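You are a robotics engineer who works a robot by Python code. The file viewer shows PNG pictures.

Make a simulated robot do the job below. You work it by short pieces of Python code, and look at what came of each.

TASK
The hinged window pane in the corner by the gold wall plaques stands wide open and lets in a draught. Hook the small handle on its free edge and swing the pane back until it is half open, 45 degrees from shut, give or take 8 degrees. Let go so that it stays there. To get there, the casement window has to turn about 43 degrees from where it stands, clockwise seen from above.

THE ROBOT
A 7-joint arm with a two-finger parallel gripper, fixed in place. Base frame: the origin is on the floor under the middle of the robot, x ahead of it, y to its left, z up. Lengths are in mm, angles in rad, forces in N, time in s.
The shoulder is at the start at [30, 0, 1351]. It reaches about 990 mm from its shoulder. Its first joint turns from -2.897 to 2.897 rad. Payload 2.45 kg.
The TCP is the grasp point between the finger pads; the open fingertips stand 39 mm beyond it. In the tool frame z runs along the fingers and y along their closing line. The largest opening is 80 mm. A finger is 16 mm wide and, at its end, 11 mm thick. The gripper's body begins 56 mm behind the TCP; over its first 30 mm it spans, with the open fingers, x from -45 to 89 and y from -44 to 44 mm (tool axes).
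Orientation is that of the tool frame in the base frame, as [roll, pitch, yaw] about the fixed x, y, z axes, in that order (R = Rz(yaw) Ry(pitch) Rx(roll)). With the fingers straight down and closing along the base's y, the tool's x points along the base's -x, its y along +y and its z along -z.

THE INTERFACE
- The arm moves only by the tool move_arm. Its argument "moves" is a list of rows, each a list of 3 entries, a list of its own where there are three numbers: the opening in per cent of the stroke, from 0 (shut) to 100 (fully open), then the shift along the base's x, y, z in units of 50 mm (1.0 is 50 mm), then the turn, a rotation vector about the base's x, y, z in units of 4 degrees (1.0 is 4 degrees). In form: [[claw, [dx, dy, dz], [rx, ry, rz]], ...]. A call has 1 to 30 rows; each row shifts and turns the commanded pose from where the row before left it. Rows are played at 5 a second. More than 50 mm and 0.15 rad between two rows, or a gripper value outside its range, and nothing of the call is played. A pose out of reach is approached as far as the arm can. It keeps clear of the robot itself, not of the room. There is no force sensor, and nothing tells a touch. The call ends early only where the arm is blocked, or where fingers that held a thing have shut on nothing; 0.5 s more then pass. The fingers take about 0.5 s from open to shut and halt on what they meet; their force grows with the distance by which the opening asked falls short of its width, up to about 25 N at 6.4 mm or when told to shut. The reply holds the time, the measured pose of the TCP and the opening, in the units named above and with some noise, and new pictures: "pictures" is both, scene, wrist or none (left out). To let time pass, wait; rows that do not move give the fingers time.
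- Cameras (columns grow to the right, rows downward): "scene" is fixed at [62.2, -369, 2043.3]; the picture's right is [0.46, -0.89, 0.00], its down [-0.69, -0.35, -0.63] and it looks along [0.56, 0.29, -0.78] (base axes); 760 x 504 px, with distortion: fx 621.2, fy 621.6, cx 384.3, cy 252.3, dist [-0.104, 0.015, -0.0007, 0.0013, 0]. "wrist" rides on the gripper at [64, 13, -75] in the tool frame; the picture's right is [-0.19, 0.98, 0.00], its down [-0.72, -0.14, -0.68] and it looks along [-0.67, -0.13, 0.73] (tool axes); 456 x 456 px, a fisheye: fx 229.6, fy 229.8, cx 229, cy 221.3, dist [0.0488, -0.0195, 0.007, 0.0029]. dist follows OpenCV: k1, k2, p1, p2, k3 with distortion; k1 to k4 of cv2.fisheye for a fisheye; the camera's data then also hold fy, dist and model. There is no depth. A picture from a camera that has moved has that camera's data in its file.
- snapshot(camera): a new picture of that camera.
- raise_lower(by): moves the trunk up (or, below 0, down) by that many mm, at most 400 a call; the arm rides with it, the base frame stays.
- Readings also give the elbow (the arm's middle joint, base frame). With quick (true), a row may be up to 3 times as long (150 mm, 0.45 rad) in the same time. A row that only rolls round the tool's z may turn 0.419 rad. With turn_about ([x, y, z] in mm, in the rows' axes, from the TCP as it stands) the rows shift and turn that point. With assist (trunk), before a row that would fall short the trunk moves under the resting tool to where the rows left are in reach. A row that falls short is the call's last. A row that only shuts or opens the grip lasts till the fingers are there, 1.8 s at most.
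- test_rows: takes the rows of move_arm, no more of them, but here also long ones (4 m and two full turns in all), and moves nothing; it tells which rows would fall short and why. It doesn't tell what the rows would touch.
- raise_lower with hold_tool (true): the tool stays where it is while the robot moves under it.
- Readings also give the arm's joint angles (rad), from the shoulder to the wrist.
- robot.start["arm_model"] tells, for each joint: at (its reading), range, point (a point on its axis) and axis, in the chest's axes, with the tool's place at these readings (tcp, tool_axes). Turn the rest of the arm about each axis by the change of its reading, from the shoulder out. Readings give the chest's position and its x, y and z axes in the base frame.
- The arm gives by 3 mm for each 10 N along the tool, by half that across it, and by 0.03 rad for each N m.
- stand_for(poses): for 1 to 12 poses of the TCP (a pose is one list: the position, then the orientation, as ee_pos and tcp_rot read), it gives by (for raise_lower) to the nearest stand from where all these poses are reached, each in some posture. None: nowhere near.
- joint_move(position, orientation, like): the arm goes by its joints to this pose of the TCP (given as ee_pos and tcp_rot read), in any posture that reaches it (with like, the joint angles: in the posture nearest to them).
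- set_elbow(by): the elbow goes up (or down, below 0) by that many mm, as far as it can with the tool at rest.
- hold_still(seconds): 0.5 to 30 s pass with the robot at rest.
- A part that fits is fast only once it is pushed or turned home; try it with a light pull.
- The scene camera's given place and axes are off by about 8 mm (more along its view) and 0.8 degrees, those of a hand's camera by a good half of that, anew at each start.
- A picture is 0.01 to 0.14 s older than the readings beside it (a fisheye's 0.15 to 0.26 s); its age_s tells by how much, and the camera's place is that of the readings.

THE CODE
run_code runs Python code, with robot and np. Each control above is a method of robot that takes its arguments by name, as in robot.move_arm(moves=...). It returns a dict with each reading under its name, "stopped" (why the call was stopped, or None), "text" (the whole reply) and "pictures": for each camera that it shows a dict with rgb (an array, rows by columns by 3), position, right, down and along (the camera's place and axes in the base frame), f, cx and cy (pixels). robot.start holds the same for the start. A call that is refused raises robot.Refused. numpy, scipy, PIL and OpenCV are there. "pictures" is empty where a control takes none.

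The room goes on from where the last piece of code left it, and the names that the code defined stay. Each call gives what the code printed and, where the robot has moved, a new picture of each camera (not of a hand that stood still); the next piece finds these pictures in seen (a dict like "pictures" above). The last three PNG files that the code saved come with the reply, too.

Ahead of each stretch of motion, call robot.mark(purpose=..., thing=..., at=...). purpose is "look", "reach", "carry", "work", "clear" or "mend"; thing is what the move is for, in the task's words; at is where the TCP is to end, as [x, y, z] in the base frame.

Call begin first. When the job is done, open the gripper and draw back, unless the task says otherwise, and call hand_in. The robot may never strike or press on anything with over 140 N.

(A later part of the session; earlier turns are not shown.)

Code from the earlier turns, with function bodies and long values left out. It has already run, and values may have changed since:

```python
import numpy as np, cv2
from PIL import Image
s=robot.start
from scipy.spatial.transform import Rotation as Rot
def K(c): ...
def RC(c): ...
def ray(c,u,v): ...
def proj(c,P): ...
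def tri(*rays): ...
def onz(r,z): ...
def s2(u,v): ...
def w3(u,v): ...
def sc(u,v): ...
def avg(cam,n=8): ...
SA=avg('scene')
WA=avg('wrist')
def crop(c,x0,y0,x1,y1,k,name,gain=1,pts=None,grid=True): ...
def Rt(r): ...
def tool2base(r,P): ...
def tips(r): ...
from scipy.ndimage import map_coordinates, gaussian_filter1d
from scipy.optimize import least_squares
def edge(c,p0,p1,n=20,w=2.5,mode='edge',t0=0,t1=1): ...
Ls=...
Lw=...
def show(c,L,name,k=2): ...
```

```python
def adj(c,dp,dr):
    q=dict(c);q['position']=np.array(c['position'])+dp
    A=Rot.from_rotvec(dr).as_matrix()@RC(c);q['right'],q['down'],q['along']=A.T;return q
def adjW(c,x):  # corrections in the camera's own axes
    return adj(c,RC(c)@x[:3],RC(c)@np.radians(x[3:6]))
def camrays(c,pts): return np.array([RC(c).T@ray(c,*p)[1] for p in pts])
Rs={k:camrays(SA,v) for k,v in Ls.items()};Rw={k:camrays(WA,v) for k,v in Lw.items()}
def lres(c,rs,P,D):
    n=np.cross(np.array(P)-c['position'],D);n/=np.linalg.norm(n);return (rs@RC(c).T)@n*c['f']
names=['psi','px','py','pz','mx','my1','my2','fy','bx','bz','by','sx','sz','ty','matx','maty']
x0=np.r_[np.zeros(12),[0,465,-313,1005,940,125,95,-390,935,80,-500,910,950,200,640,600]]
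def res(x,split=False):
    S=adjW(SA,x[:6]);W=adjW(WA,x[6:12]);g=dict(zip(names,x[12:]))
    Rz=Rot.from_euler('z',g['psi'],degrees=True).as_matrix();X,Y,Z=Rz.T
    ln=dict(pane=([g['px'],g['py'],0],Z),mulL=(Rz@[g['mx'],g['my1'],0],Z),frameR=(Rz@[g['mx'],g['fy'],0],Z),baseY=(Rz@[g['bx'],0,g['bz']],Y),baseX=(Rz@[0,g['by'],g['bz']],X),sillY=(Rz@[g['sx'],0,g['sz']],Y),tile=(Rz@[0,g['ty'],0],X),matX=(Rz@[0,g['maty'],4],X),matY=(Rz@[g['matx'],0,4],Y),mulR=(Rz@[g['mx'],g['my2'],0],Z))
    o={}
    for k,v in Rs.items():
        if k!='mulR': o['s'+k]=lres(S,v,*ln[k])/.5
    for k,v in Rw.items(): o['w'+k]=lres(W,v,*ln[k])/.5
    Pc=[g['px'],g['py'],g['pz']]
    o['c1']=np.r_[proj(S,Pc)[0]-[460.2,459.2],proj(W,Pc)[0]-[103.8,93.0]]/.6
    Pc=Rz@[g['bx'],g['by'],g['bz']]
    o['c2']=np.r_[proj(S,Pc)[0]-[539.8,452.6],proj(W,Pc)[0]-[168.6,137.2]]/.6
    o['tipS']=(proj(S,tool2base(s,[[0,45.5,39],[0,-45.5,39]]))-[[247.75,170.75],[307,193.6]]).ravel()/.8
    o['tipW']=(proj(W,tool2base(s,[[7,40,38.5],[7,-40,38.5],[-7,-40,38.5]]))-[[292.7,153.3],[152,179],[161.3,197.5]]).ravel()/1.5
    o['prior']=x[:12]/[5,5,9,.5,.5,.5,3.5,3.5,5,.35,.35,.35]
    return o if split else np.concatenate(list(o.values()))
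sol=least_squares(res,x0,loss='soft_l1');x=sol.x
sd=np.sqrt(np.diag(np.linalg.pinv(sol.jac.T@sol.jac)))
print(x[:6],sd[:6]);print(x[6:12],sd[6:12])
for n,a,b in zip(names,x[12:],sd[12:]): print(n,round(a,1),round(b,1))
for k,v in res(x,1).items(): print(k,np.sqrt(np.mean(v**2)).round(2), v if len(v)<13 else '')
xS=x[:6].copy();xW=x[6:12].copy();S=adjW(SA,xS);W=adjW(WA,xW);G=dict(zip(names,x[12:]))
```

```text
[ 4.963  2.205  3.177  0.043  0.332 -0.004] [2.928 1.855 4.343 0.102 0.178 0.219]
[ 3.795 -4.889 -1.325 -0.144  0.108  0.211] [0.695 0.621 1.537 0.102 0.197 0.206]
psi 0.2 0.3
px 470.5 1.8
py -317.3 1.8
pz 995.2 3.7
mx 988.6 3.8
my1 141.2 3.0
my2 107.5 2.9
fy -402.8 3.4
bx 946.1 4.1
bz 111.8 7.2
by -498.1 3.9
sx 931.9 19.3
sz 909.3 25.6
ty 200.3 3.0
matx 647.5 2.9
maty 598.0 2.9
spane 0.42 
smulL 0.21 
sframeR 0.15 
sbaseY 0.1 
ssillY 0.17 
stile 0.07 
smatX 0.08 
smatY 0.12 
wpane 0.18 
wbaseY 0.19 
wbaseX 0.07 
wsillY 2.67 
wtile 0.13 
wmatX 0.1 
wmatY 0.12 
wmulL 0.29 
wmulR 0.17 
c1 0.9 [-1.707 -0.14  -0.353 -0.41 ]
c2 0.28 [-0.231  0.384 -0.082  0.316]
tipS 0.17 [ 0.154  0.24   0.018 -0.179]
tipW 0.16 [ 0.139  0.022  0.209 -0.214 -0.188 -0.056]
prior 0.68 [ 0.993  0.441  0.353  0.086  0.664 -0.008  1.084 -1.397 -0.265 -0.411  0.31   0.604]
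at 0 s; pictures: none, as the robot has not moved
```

```python
def onplane(r,P,n): o,d=r;return o+d*((np.array(P)-o)@n)/(d@n)
ex,ey,ez=np.eye(3)
P0=np.array([G['px'],G['py'],G['pz']])
e=edge(WA,(108,105),(138,177))
pts=np.array([onz(ray(W,*p),G['pz']) for p in e]);print(pts[[0,5,10,-1]]);print('pane dir',np.degrees(np.arctan(np.polyfit(pts[:,0],pts[:,1],1)[0])))
e=np.r_[edge(SA,(491,421),(506,386),6),edge(SA,(532,331),(553,287),8)]
pts=np.array([onz(ray(S,*p),G['pz']) for p in e]);print(pts[[0,5,10,-1]]);print('pane dir',np.degrees(np.arctan(np.polyfit(pts[:,0],pts[:,1],1)[0])))
print('hinge end',onz(ray(S,556.5,281),G['pz']))
for n,p in dict(tl=(576,21),tr=(606.5,29.5),br=(470.6,464)).items(): print(n,onplane(ray(S,*p),P0,ex))
zt=onplane(ray(S,606.5,29.5),P0,ex)[2]
print('stile back',onz(ray(S,617.5,7.5),zt),onz(ray(S,590,0.5),zt))
print('stile w',onplane(ray(W,80,122.5),P0,ey),onplane(ray(W,107.5,104),P0,ey))
for n,p in dict(htop=(540.4,339.6),hbot=(522.5,385.5),p1=(516,333.6),p2=(503.3,373.3),barL=(526.5,362.5),barR=(535.5,365.5),frame=(509.5,356),frame0=(506,355)).items(): print(n,onplane(ray(S,*p),P0+[19,0,0],ex))
print('frame corner',onplane(ray(S,562,271),[G['mx'],0,0],ex),onplane(ray(S,580.5,277.5),[G['mx'],0,0],ex))
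print('frame corner',onplane(ray(S,562,271),[955,0,0],ex),onplane(ray(S,580.5,277.5),[955,0,0],ex))
print('mullion foot',onplane(ray(S,377.3,187.5),[G['mx'],0,0],ex))
for wy in(-500,-510):
    a=onplane(ray(S,753,226.5),[0,wy,0],ey);b=onplane(ray(S,709,502),[0,wy,0],ey);print('board back',a,b)
    f=onz(ray(S,736,221),a[2]);print('board front',f,onz(ray(S,686,494),a[2]))
    p=onplane(ray(S,712,267),f,ey);print('plaque back',p,onplane(ray(S,666,485),f,ey));pf=onz(ray(S,703,265),p[2]);print('front',pf)
    print(onplane(ray(S,654,341),pf,ey),onplane(ray(S,634,371),pf,ey),onplane(ray(S,602,417),pf,ey))
```

```text
[[ 506.85  -318.176  995.168]
 [ 565.935 -319.475  995.168]
 [ 627.854 -322.152  995.168]
 [ 746.829 -325.316  995.168]]
pane dir -1.8004495265125213
[[ 561.018 -340.522  995.168]
 [ 638.565 -343.033  995.168]
 [ 843.31  -349.301  995.168]
 [ 897.634 -350.986  995.168]]
pane dir -1.8001311556160144
hinge end [ 916.054 -352.981  995.168]
tl [ 470.529 -316.948 1814.729]
tr [ 470.529 -338.49  1814.609]
br [ 470.529 -338.384  997.106]
stile back [ 504.446 -338.681 1814.609] [ 504.05  -318.501 1814.609]
stile w [ 502.859 -317.344 1142.81 ] [ 503.36  -317.344  998.656]
htop [ 489.529 -369.505 1404.608]
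hbot [ 489.529 -369.732 1285.722]
p1 [ 489.529 -340.071 1396.717]
p2 [ 489.529 -340.513 1295.743]
barL [ 489.529 -363.846 1344.26 ]
barR [ 489.529 -375.561 1345.939]
frame [ 489.529 -341.086 1342.914]
frame0 [ 489.529 -336.49  1341.864]
frame corner [ 988.57  -354.926  946.065] [ 988.57  -397.399  947.585]
frame corner [ 955.    -355.594  985.794] [ 955.    -396.523  987.26 ]
mullion foot [988.57  108.219 995.166]
board back [ 501.956 -500.    1663.778] [ 249.399 -500.    1669.   ]
board front [ 501.449 -485.65  1663.778] [ 250.89  -487.513 1663.778]
plaque back [ 485.43  -485.65  1618.966] [ 271.151 -485.65  1623.531]
front [ 483.962 -477.818 1618.966]
[ 482.207 -477.818 1492.563] [ 482.29  -477.818 1427.568] [ 486.159 -477.818 1297.048]
board back [ 536.463 -510.    1634.13 ] [ 263.975 -510.    1639.764]
board front [ 535.917 -494.517 1634.13 ] [ 265.584 -496.528 1634.13 ]
plaque back [ 518.634 -494.517 1585.782] [ 287.444 -494.517 1590.706]
front [ 517.05  -486.068 1585.782]
[ 515.156 -486.068 1449.403] [ 515.246 -486.068 1379.278] [ 519.42  -486.068 1238.458]
at 0 s; pictures: none, as the robot has not moved
```

```python
def Rtool(yaw): # fingers level, heading yaw (deg), camera below
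    return Rot.from_euler('z',yaw,degrees=True).as_matrix()@np.array([[0,0,1],[0,1,0],[-1,0,0.]])
def rows_from(p,R,poses):
    rows=[]
    for g,q,Q in poses:
        rows.append([float(g),((q-p)/50).tolist(),(np.degrees(Rot.from_matrix(Q@R.T).as_rotvec())/4).tolist()]);p,R=q,Q
    return rows
def ease(n,ramp=3):
    v=np.minimum(np.minimum(np.arange(n)+.5,n-np.arange(n)-.5),ramp);return np.cumsum(v)/v.sum()
def slerp(A,B,t): return Rot.from_rotvec(Rot.from_matrix(B@A.T).as_rotvec()*t).as_matrix()@A
def bez(C,t): C=np.array(C,float);return (1-t)**3*C[0]+3*t*(1-t)**2*C[1]+3*t*t*(1-t)*C[2]+t**3*C[3]
p0=np.array(s['ee_pos']);R0=Rt(s)
pre=np.array([398,-366.8,1346.]);Rp=Rtool(-1.8)
C=[p0,[445,-110,1460],[385,-255,1370],pre]
poses=[(100+(28-100)*min(1,t*1.25),bez(C,t),slerp(R0,Rp,t)) for t in ease(17)]
rows=rows_from(p0,R0,poses)
for (g,q,Q),r in zip(poses,rows): print(round(g),q.round(),'tip',(q+45*Q[:,2]).round(),'wrist',(q-204*Q[:,2]).round(),round(np.linalg.norm(r[1])*50),round(np.linalg.norm(r[2])*4,1))
print(robot.test_rows(moves=rows)['text'])
H=np.array([922,-345,1346.]);gp=np.array([465,-369,1346.])
more=[(28,gp,Rp)]+[(28,H+Rot.from_euler('z',-a,degrees=True).apply(gp-H),Rtool(-1.8-a)) for a in np.linspace(5.4,43,8)]
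print(robot.test_rows(moves=rows_from(p0,R0,poses+more))['text'])
# finger profile in the tool frame
for p in [(292.7,153.3),(311,152),(324,176),(335,178),(350,205),(388,275),(329,232),(338,231)]:
    P=onplane(ray(W,*p),tool2base(s,[7.5,0,0])[0],R0[:,0]);print(p,(R0.T@(P-p0)).round(1))
```

```text
99 [ 510.    1. 1515.] tip [ 510.    1. 1470.] wrist [ 506.    1. 1719.] 5 1.1
96 [ 502.  -11. 1508.] tip [ 506.  -11. 1464.] wrist [ 487.  -11. 1712.] 16 3.2
90 [ 491.  -33. 1498.] tip [ 498.  -33. 1453.] wrist [ 457.  -32. 1699.] 27 5.4
84 [ 477.  -59. 1484.] tip [ 490.  -59. 1441.] wrist [ 421.  -58. 1680.] 33 6.4
78 [ 464.  -86. 1470.] tip [ 481.  -86. 1428.] wrist [ 386.  -84. 1658.] 33 6.4
71 [ 452. -113. 1455.] tip [ 473. -113. 1416.] wrist [ 353. -111. 1634.] 33 6.4
65 [ 440. -141. 1440.] tip [ 466. -141. 1404.] wrist [ 322. -138. 1607.] 33 6.4
58 [ 430. -168. 1426.] tip [ 460. -169. 1393.] wrist [ 294. -165. 1578.] 33 6.4
52 [ 420. -196. 1412.] tip [ 454. -197. 1382.] wrist [ 268. -192. 1548.] 32 6.4
45 [ 412. -223. 1399.] tip [ 449. -224. 1373.] wrist [ 246. -219. 1517.] 32 6.4
39 [ 406. -251. 1386.] tip [ 445. -252. 1365.] wrist [ 227. -246. 1485.] 31 6.4
32 [ 401. -278. 1375.] tip [ 442. -279. 1358.] wrist [ 212. -273. 1453.] 30 6.4
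28 [ 398. -304. 1365.] tip [ 441. -305. 1352.] wrist [ 202. -299. 1421.] 28 6.4
28 [ 396. -330. 1356.] tip [ 441. -331. 1348.] wrist [ 195. -324. 1390.] 27 6.4
28 [ 397. -351. 1350.] tip [ 441. -352. 1347.] wrist [ 193. -344. 1365.] 22 5.4
28 [ 398. -363. 1347.] tip [ 443. -364. 1346.] wrist [ 194. -356. 1351.] 13 3.2
28 [ 398. -367. 1346.] tip [ 443. -368. 1346.] wrist [ 194. -360. 1346.] 4 1.1
every row is in reach
would fall short: row 22, 23 (row 22: joint 4 at its end (1 is at the shoulder); short by 18.0 mm and 0.035 rad; another posture of the arm reaches the last pose; with assist the robot looks for a place from which the rows are in reach)
(292.7, 153.3) [ 7.5 39.7 37.6]
(311, 152) [ 7.5 49.5 36.5]
(324, 176) [ 7.5 48.5 12.7]
(335, 178) [ 7.5 52.9 10.1]
(350, 205) [ 7.5 52.2 -8.6]
(388, 275) [  7.5  52.7 -40.9]
(329, 232) [  7.5  39.6 -20.3]
(338, 231) [  7.5  42.8 -20.5]
at 0 s; pictures: scene, wrist
```

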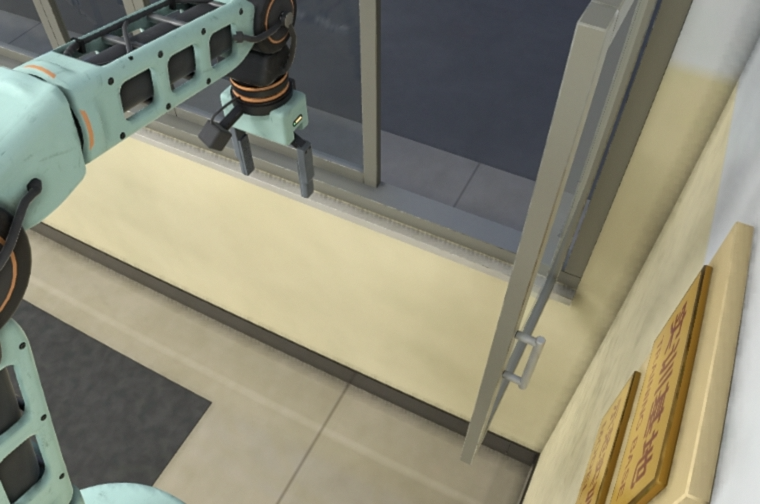

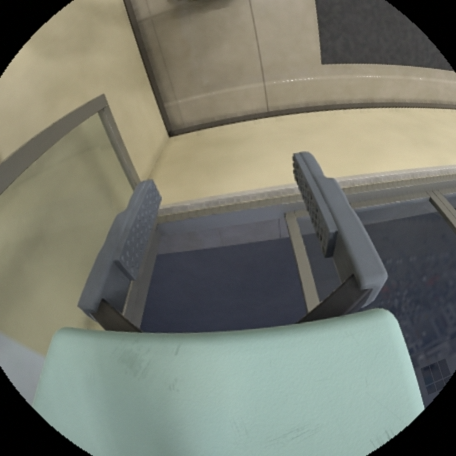

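```python
def Rg(yaw,pitch=30): return Rot.from_euler('z',yaw,degrees=True).as_matrix()@Rot.from_euler('y',pitch,degrees=True).as_matrix()@Rtool(0)
pre=np.array([402,-366.8,1380.]);Rp=Rg(-1.8)
C=[p0,[450,-110,1470],[388,-255,1405],pre]
poses=[(100+(28-100)*min(1,t*1.25),bez(C,t),slerp(R0,Rp,t)) for t in ease(15)]
rows=rows_from(p0,R0,poses)
for (g,q,Q),r in zip(poses,rows): print(round(g),q.round(),'tip',(q+45*Q[:,2]).round(),'wrist',(q-204*Q[:,2]).round(),round(np.linalg.norm(r[1])*50),round(np.linalg.norm(r[2])*4,1))
gp=np.array([466,-369,1358.])
for H in ([915,-350,1358.],[955,-340,1358.]):
    H=np.array(H)
    more=[(28,gp,Rp)]+[(28,H+Rot.from_euler('z',-a,degrees=True).apply(gp-H),Rg(-1.8-a)) for a in np.linspace(3,44,13)]
    more.append((28,more[-1][1]-100*more[-1][2][:,2],more[-1][2]))
    print([round(np.linalg.norm(q-204*Q[:,2]-[31,0,1351])) for g,q,Q in more])
    print(robot.test_rows(moves=rows_from(p0,R0,poses+more))['text'])
```

```text
99 [ 509.    1. 1515.] tip [ 510.    1. 1470.] wrist [ 506.    1. 1719.] 6 0.8
95 [ 502.  -14. 1509.] tip [ 504.  -14. 1464.] wrist [ 490.  -14. 1712.] 18 2.5
89 [ 489.  -39. 1499.] tip [ 495.  -39. 1454.] wrist [ 462.  -39. 1701.] 30 4.2
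81 [ 474.  -70. 1486.] tip [ 484.  -70. 1442.] wrist [ 430.  -69. 1685.] 37 5.0
74 [ 460. -102. 1473.] tip [ 473. -102. 1430.] wrist [ 398. -100. 1667.] 37 5.0
66 [ 446. -134. 1460.] tip [ 463. -134. 1418.] wrist [ 368. -132. 1648.] 37 5.0
59 [ 434. -166. 1447.] tip [ 455. -166. 1407.] wrist [ 340. -164. 1628.] 37 5.0
51 [ 423. -198. 1434.] tip [ 447. -199. 1396.] wrist [ 314. -196. 1606.] 36 5.0
44 [ 414. -230. 1422.] tip [ 442. -231. 1386.] wrist [ 290. -227. 1584.] 35 5.0
36 [ 407. -262. 1411.] tip [ 438. -263. 1377.] wrist [ 269. -258. 1561.] 34 5.0
29 [ 402. -293. 1400.] tip [ 436. -294. 1370.] wrist [ 252. -289. 1538.] 33 5.0
28 [ 400. -323. 1391.] tip [ 436. -324. 1364.] wrist [ 238. -319. 1515.] 32 5.0
28 [ 400. -348. 1385.] tip [ 438. -349. 1360.] wrist [ 230. -343. 1497.] 25 4.2
28 [ 401. -362. 1381.] tip [ 440. -363. 1358.] wrist [ 226. -357. 1486.] 15 2.5
28 [ 402. -367. 1380.] tip [ 441. -368. 1358.] wrist [ 225. -361. 1482.] 5 0.8
[459, 434, 407, 385, 366, 353, 345, 343, 347, 357, 373, 393, 417, 445, 420]
every row is in reach
[459, 432, 404, 379, 360, 346, 338, 337, 343, 356, 374, 397, 424, 455, 435]
every row is in reach
at 0 s; pictures: scene, wrist
```

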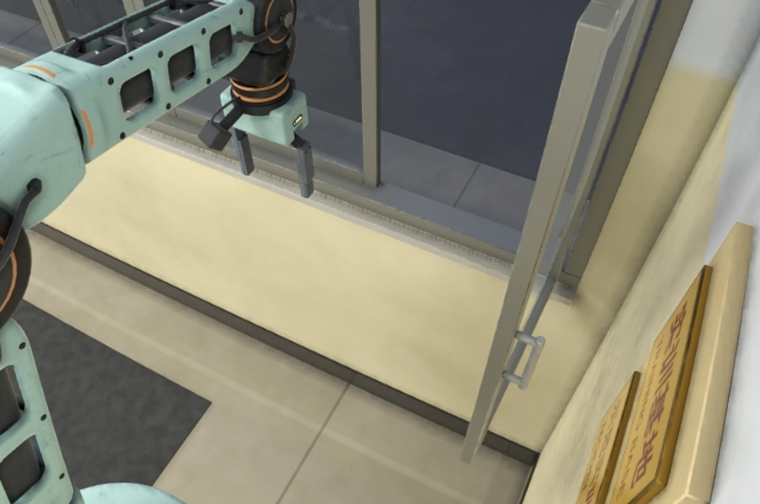

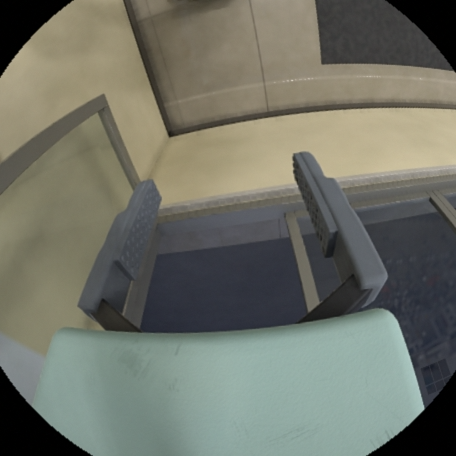

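```python
crop(SA,520,215,610,315,11,'a.png',1.5)
crop(WA,100,195,190,335,9,'b.png',2.0)
```

```text
at 0 s; pictures: a.png, b.png
```

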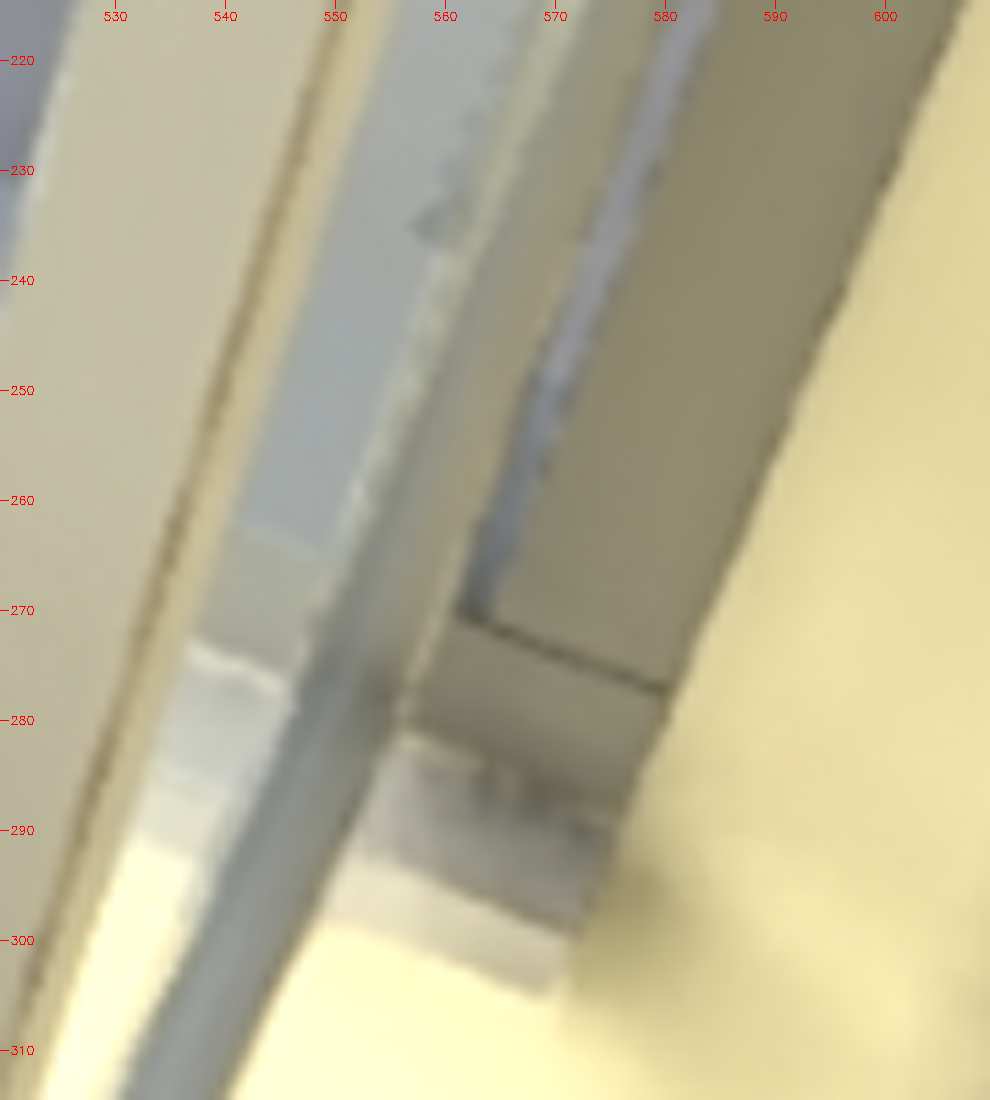

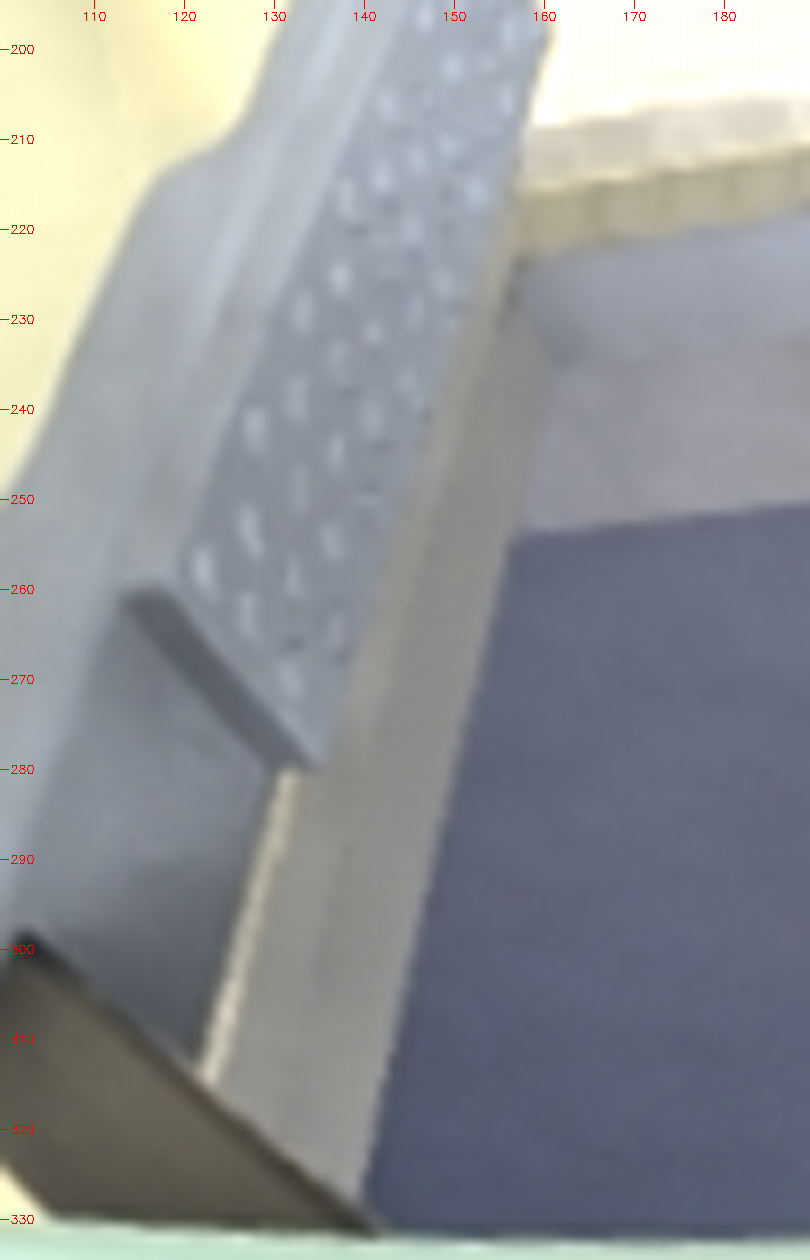

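```python
nrm=Rot.from_euler('z',-1.8,degrees=True).apply(ey)
print('hinge end',onz(ray(S,561.3,269.5),G['pz']))
for p in [(127,295),(123,312),(135,303),(133,315)]: print(onplane(ray(W,*p),P0,nrm))
print('frame corner',tri(ray(S,563.5,271),ray(W,156.5,224)))
robot.mark(purpose='reach',thing='small handle on the window pane',at=[466,-369,1358])
r1=robot.move_arm(moves=rows,pictures='none');print(r1['text'])
cmd=(pre.copy(),Rp.copy())
W1r=avg('wrist',5);S1r=avg('scene',5);W1=adjW(W1r,xW);S1=adjW(S1r,xS)
hp=[[488,-369.6,z] for z in np.linspace(1287,1406,8)]+[[470.5,y,z] for y in(-317.3,-339) for z in np.linspace(1250,1450,8)]
crop(W1,0,0,456,456,3,'a.png',1.3,proj(W1,np.r_[hp,tips(r1)]))
crop(S1,400,280,620,504,5,'b.png',1.2,proj(S1,np.r_[hp,tips(r1)]))
```

```text
hinge end [ 950.305 -353.223  995.168]
[ 887.744 -330.456 1325.567]
[ 890.1   -330.53  1372.977]
[ 932.215 -331.853 1325.191]
[ 936.29  -331.981 1359.248]
frame corner (array([ 964.204, -358.396,  978.254]), [1.0, 1.0])
clock: 5.5
ee_pos: [404.0, -366.2, 1379.1]
tcp_rot: [-3.139, 1.052, 3.107]
grip_width: 23.2
joint angles: [-0.953, -0.876, -1.614, 2.187, -0.305, 0.147, -0.735]
elbow: [-117.5, -280.5, 1609.6]
joints allow a turn about the tool's z of: [5.236, -3.142]
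trunk travel left (down, up): [-380.0, 160.0]
chest position: [1.0, 0.5, 1351.0]
chest axes: [[1.0, 0.0007, -0.0004], [-0.0007, 1.0, 0.0001], [0.0004, -0.0001, 1.0]]
at 5 s; pictures: scene, wrist, a.png, b.png
```

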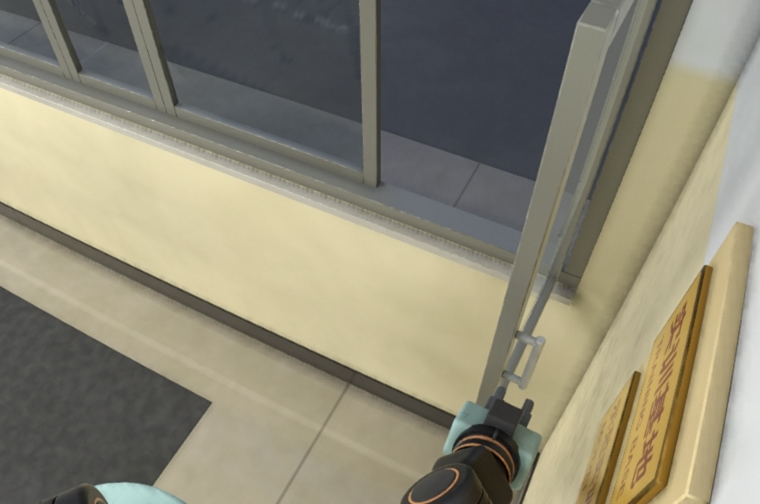

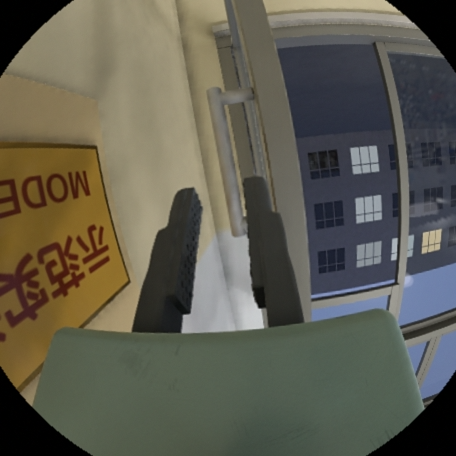

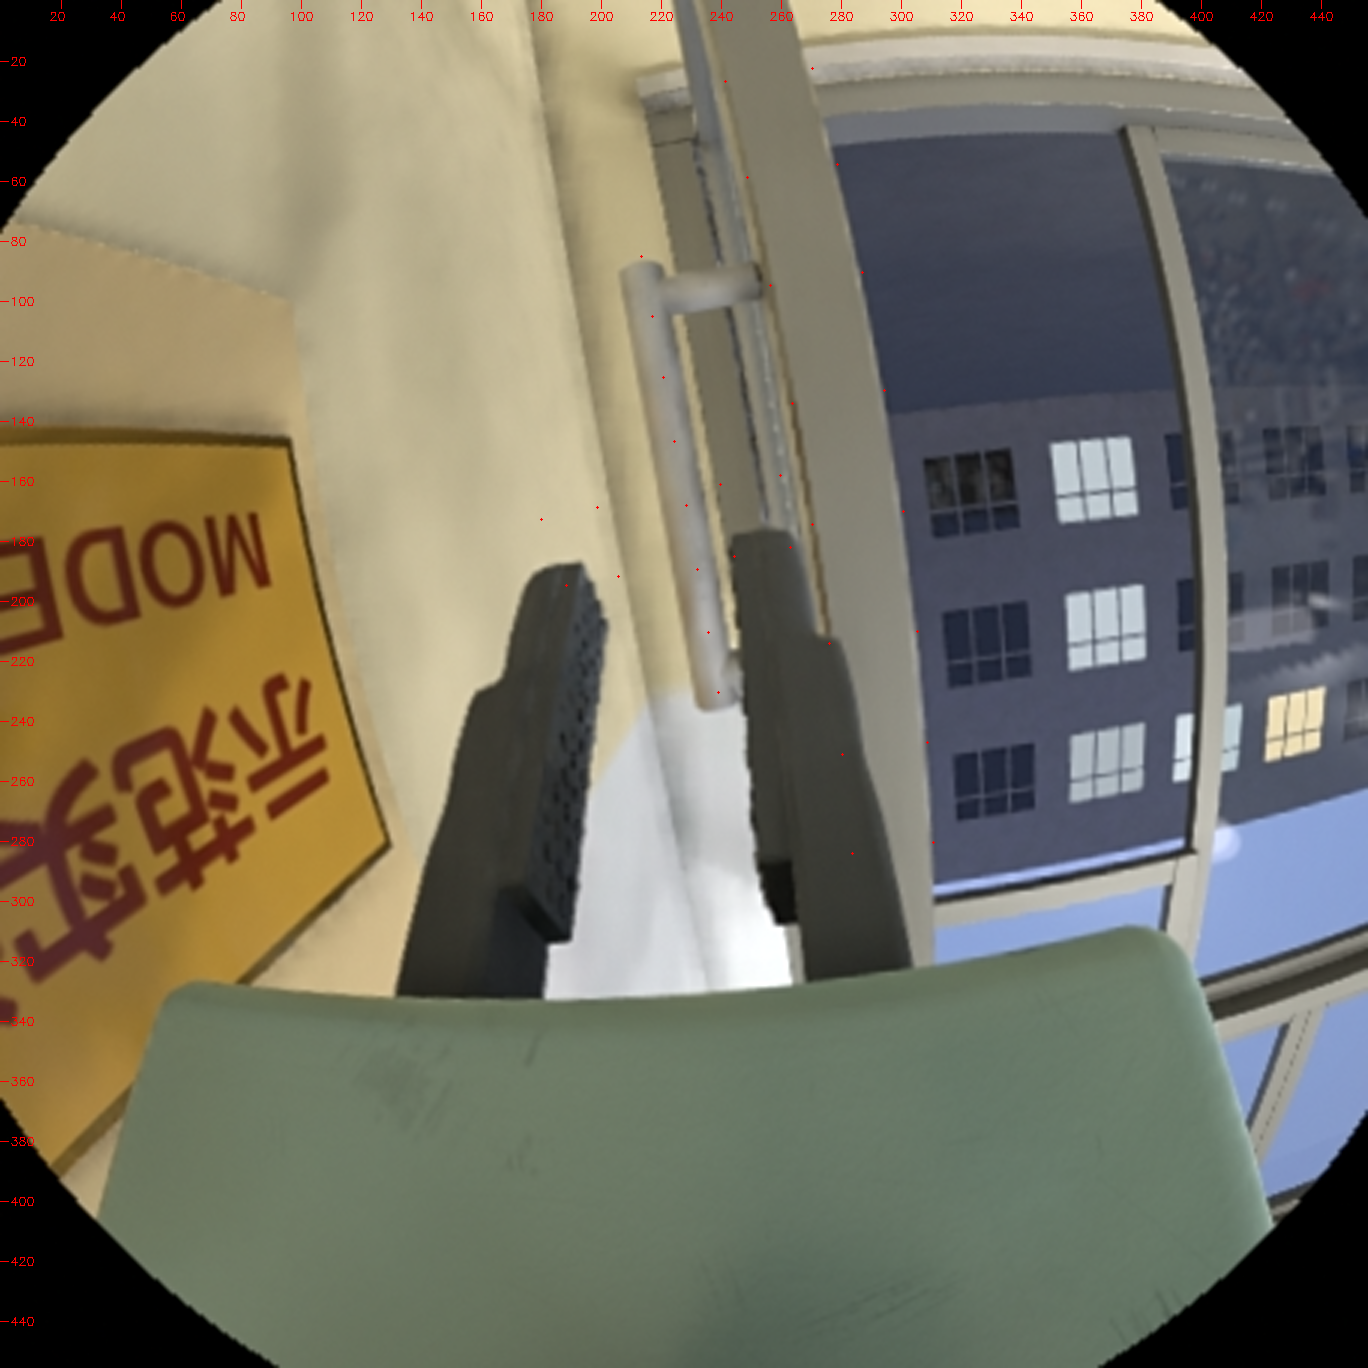

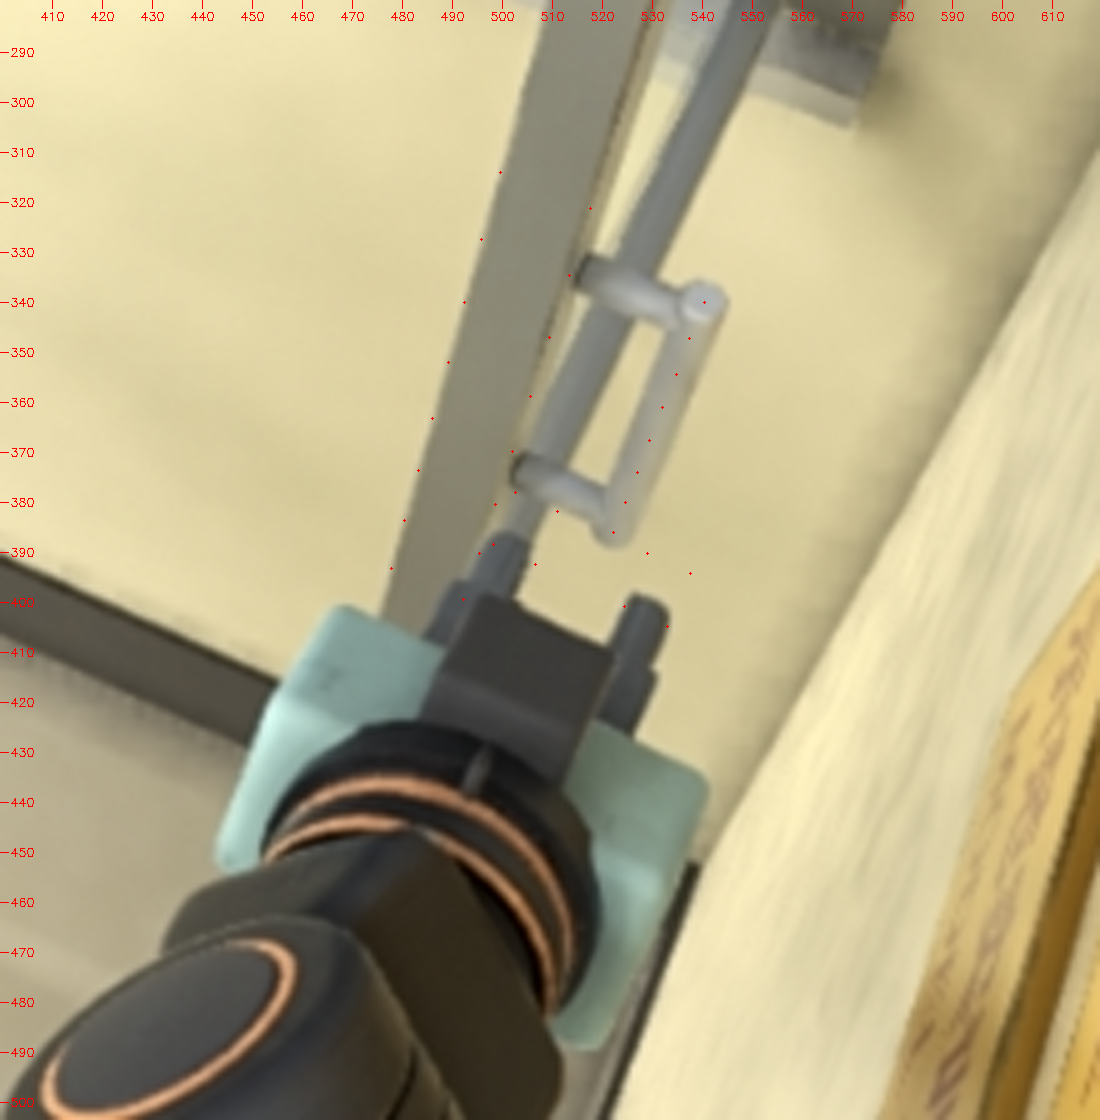

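```python
rr=robot.snapshot(camera='wrist');print(rr['text'])
R1=Rt(r1);p1=np.array(r1['ee_pos'])
for p in [(243.5,177.5),(264,176),(271,211),(279,212),(193.5,187),(176,191),(167,226),(157,231),(173,294),(255,288)]:
    P=onplane(ray(W,*p),tool2base(s,[7.5,0,0])[0],R0[:,0]);print(p,(R0.T@(P-p0)).round(1))
print('low post/bar',tri(ray(W1,215.5,98.5),ray(S,524,381.8)))
print('low post root',tri(ray(W1,253,93.3),ray(S,503.3,373.3)))
print('bar top',tri(ray(W1,238.3,232.5),ray(S,540.4,339.6)))
print('bar bottom',tri(ray(W1,213.5,89),ray(S,522.5,385.5)))
print('frame corner',tri(ray(W1,216.8,49),ray(S,580.5,277.5)))
print('mullion foot',tri(ray(W1,375,42),ray(S,377.3,187.5),ray(W,285.5,213)))
for p in [(502,386.5),(529.5,399.5)]:
    P=onplane(ray(S,*p),tool2base(r1,[-7.5,0,0])[0],R1[:,0]);print('scene tip',(R1.T@(P-p1)).round(1))
print('cam in tool',R1.T@(W1['position']-p1),R0.T@(W['position']-p0))
crop(W1,180,20,300,130,10,'a.png',1.3)
```

```text
taken
(243.5, 177.5) [ 7.5 12.2 21.1]
(264, 176) [ 7.5 21.8 19.6]
(271, 211) [ 7.5 21.4 -5.4]
(279, 212) [ 7.5 24.3 -6.6]
(193.5, 187) [  7.5 -12.4  20.4]
(176, 191) [  7.5 -21.4  19.8]
(167, 226) [  7.5 -21.   -4.9]
(157, 231) [  7.5 -25.1  -7. ]
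(173, 294) [  7.5 -12.9 -36.9]
(255, 288) [  7.5  12.6 -37.4]
low post/bar (array([ 488.402, -369.832, 1298.438]), [0.1, 0.1])
low post root (array([ 486.73 , -340.635, 1300.643]), [0.1, 0.1])
bar top (array([ 487.479, -369.957, 1407.564]), [0.4, 0.4])
bar bottom (array([ 486.646, -369.806, 1290.818]), [0.1, 0.1])
frame corner (array([ 943.992, -398.255,  999.748]), [2.0, 2.0])
mullion foot (array([995.956, 113.306, 991.271]), [4.1, 3.7, 4.0])
scene tip [-7.5 18.3 21.6]
scene tip [ -7.5 -16.6  21.4]
cam in tool [ 67.48   16.479 -72.353] [ 66.067  16.412 -71.347]
at 5 s; pictures: a.png
```

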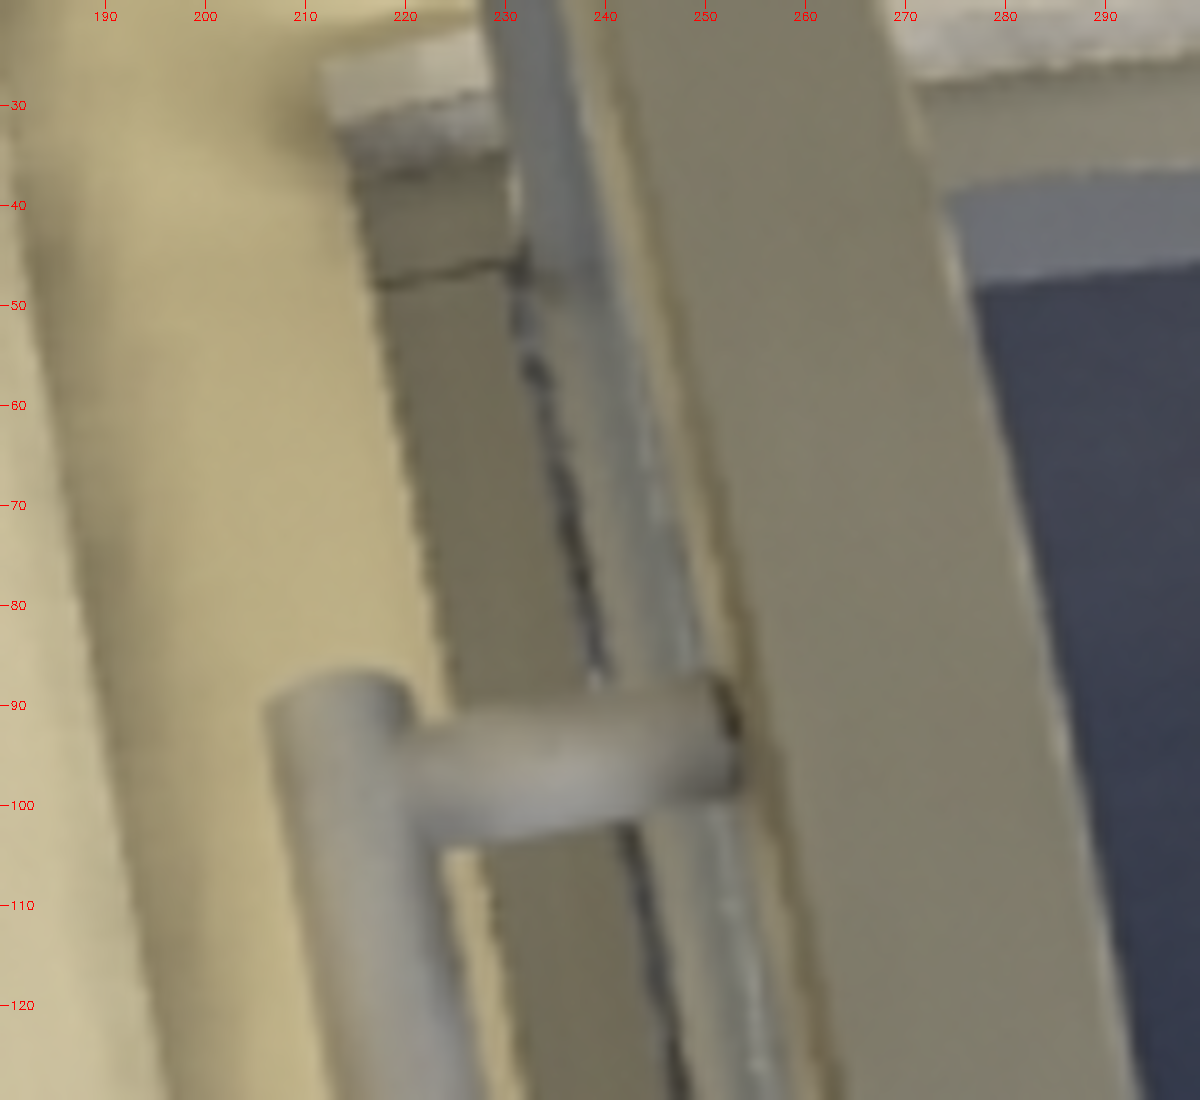

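```python
gp=np.array([489.5,-370.7,1350.])
poses=[(28,cmd[0]+(gp-cmd[0])*t,Rp) for t in ease(7,2)]
H=np.array([940,-346,1350.])
def arc(a0,a1,n,g=0,ramp=3): return [(g,H+Rot.from_euler('z',-a,degrees=True).apply(gp-H),Rg(-1.8-a)) for a in a0+(a1-a0)*ease(n,ramp)]
t=robot.test_rows(moves=rows_from(*cmd,poses+arc(0,43,22)))['text'];print(t)
if 'every row' in t:
    robot.mark(purpose='reach',thing='small handle on the window pane',at=gp.tolist())
    r2=robot.move_arm(moves=rows_from(*cmd,poses),pictures='none');print(r2['text']);cmd=(gp.copy(),Rp.copy())
    W2=adjW(avg('wrist',4),xW);S2=adjW(avg('scene',4),xS)
    hp=[[487.5,-369.9,z] for z in np.linspace(1290,1407,8)]+[[470.5,y,z] for y in(-317.3,-339) for z in np.linspace(1250,1450,8)]
    crop(W2,0,0,456,456,3,'a.png',1.4,proj(W2,hp))
    crop(S2,420,280,600,480,6,'b.png',1.2,proj(S2,hp))
```

```text
every row is in reach
clock: 7.4
ee_pos: [489.3, -370.5, 1348.6]
tcp_rot: [-3.141, 1.048, 3.11]
grip_width: 23.2
joint angles: [-1.274, -0.86, -1.824, 2.053, -0.3, 0.04, -0.696]
elbow: [-25.3, -312.1, 1610.5]
joints allow a turn about the tool's z of: [5.236, -3.316]
trunk travel left (down, up): [-380.0, 160.0]
chest position: [0.5, 0.7, 1351.0]
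chest axes: [[1.0, -0.0003, -0.0003], [0.0003, 1.0, 0.0001], [0.0003, -0.0001, 1.0]]
at 7 s; pictures: scene, wrist, a.png, b.png
```

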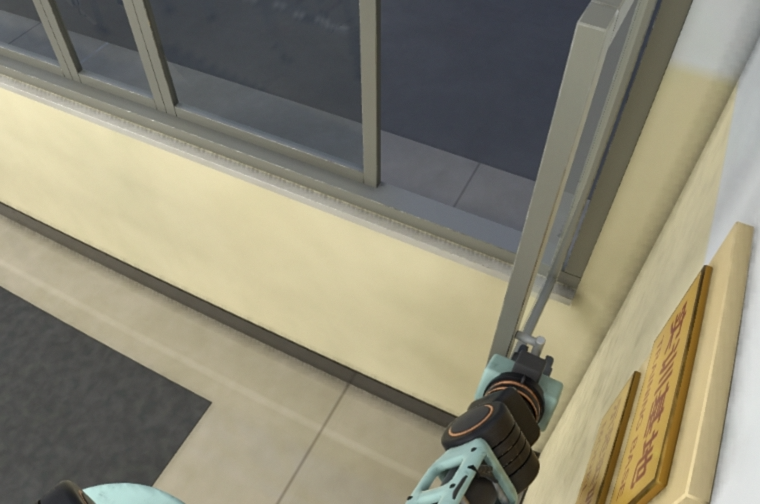

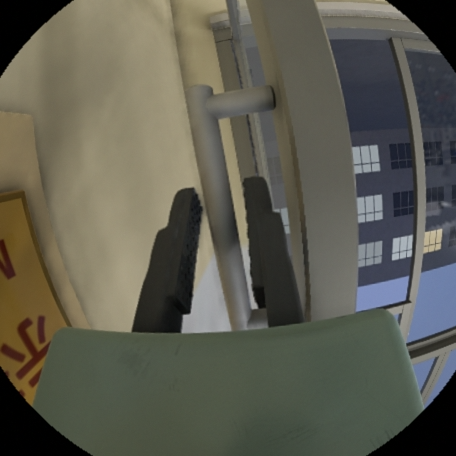

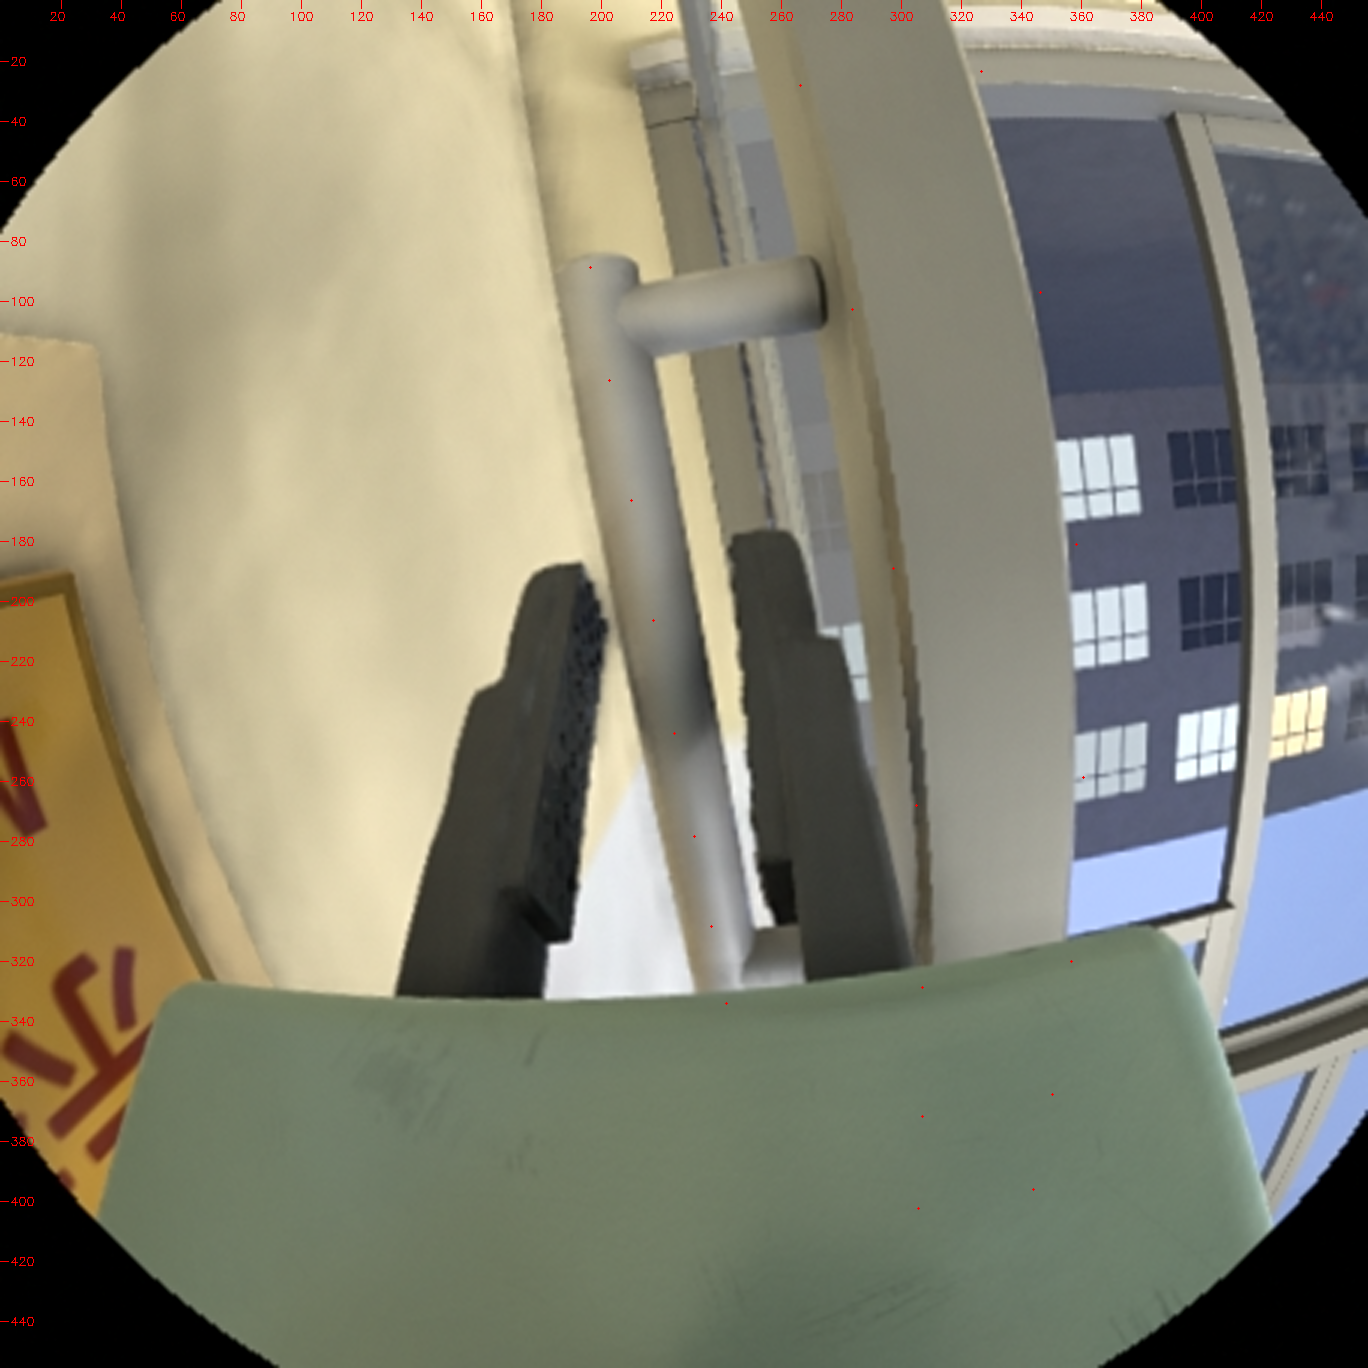

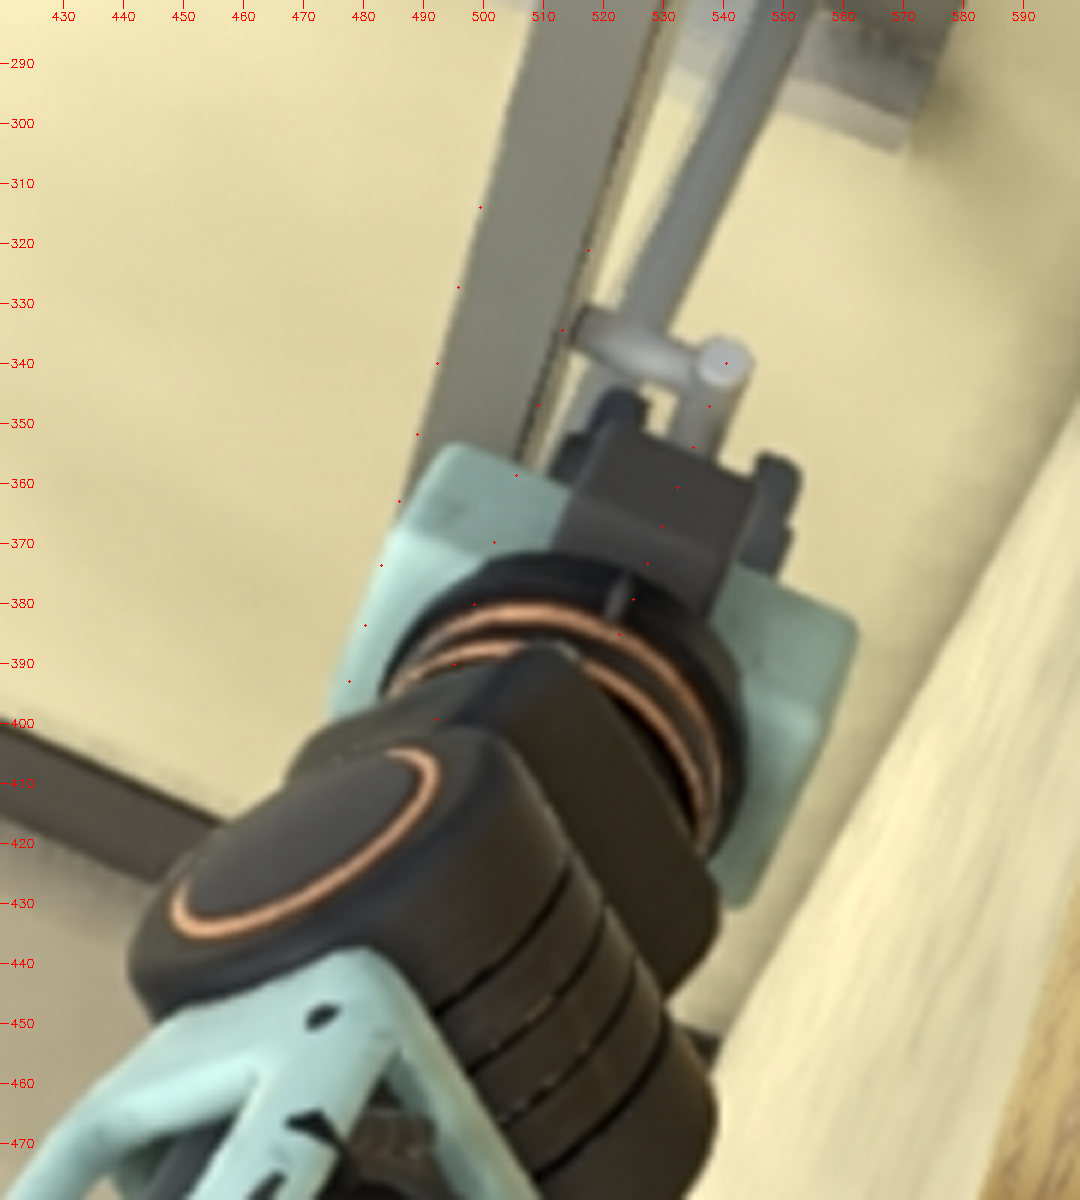

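```python
r3=robot.move_arm(moves=[[0,[0,0,0],[0,0,0]]],pictures='none');print(r3['text'])
W3=adjW(avg('wrist',4),xW)
crop(W3,0,0,456,456,3,'a.png',1.4,proj(W3,hp))
M=s['arm_model']
def fk(q):
    T=np.eye(4);J=[];pts=[]
    for i in range(7):
        a=np.array(M['axis'][i]);p=np.array(M['point'][i]);J.append(T[:3,:3]@a);pts.append(T[:3,:3]@p+T[:3,3])
        E=np.eye(4);E[:3,:3]=Rot.from_rotvec(a*(q[i]-M['at'][i])).as_matrix();E[:3,3]=p-E[:3,:3]@p;T=T@E
    c=np.array(s['chest position']);tcp=T[:3,:3]@M['tcp']+T[:3,3]
    Jm=np.array([np.r_[np.cross(a,tcp-p)/1000,a] for a,p in zip(J,pts)]).T
    return tcp+c,T[:3,:3]@np.array(M['tool_axes']).T,Jm,np.array(pts)+c
q=np.array(r3['joint angles']);print(fk(q)[0],fk(q)[3][3])
for i,(g,P,Q) in enumerate(arc(0,43,88,ramp=1)):
    for k in range(5):
        p,R,J,pts=fk(q);q=q+np.linalg.pinv(J)@np.r_[(P-p)/1000,Rot.from_matrix(Q@R.T).as_rotvec()]
    if i%8==7: print(q.round(2),pts[3].round(),pts[4].round(),pts[5].round())
print('frame corner',tri(ray(W2,215.3,42),ray(W1,216.6,48.3),ray(S,580.5,277.5)))
```

```text
clock: 8.6
ee_pos: [490.7, -370.6, 1349.3]
tcp_rot: [3.14, 1.048, 3.11]
grip_width: 12.0
joint angles: [-1.276, -0.862, -1.826, 2.053, -0.302, 0.04, -0.696]
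elbow: [-23.9, -312.3, 1606.2]
joints allow a turn about the tool's z of: [5.411, -3.316]
trunk travel left (down, up): [-380.0, 160.0]
chest position: [1.4, 0.3, 1350.8]
chest axes: [[1.0, -0.0004, -0.0003], [0.0004, 1.0, 0.0001], [0.0003, -0.0001, 1.0]]
[ 491.11  -369.275 1348.542] [ -23.36  -311.398 1607.217]
[-1.29 -0.75 -1.85  2.15 -0.24 -0.09 -0.63] [ -10. -283. 1641.] [ 102. -318. 1594.] [ 313. -325. 1452.]
[-1.35 -0.63 -1.89  2.24 -0.15 -0.22 -0.58] [  13. -249. 1672.] [ 122. -279. 1616.] [ 316. -281. 1452.]
[-1.43 -0.51 -1.93  2.31 -0.03 -0.33 -0.53] [  38. -213. 1698.] [ 144. -239. 1633.] [ 322. -239. 1452.]
[-1.55 -0.41 -1.99  2.36  0.11 -0.42 -0.51] [  64. -176. 1717.] [ 167. -197. 1646.] [ 331. -196. 1452.]
[-1.72 -0.33 -2.07  2.39  0.3  -0.49 -0.52] [  87. -143. 1728.] [ 188. -159. 1654.] [ 343. -155. 1452.]
[-1.9  -0.29 -2.14  2.39  0.53 -0.56 -0.59] [ 107. -120. 1733.] [ 208. -127. 1657.] [ 357. -114. 1452.]
[-2.06 -0.3  -2.18  2.38  0.76 -0.66 -0.68] [ 126. -108. 1732.] [ 227. -104. 1657.] [ 375.  -74. 1452.]
[-2.2  -0.33 -2.2   2.34  0.96 -0.77 -0.77] [ 147. -105. 1727.] [ 249.  -87. 1654.] [ 395.  -36. 1452.]
[-2.32 -0.38 -2.2   2.28  1.12 -0.9  -0.83] [ 173. -104. 1718.] [ 273.  -73. 1648.] [ 418.    1. 1452.]
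[-2.44 -0.45 -2.21  2.2   1.23 -1.03 -0.86] [ 202. -103. 1706.] [ 301.  -60. 1640.] [ 443.   36. 1452.]
[-2.54 -0.51 -2.22  2.11  1.31 -1.14 -0.89] [ 231.  -98. 1692.] [ 329.  -47. 1631.] [ 469.   67. 1452.]
frame corner (array([ 949.421, -398.282,  993.246]), [1.1, 2.7, 1.9])
at 9 s; pictures: scene, wrist, a.png
```

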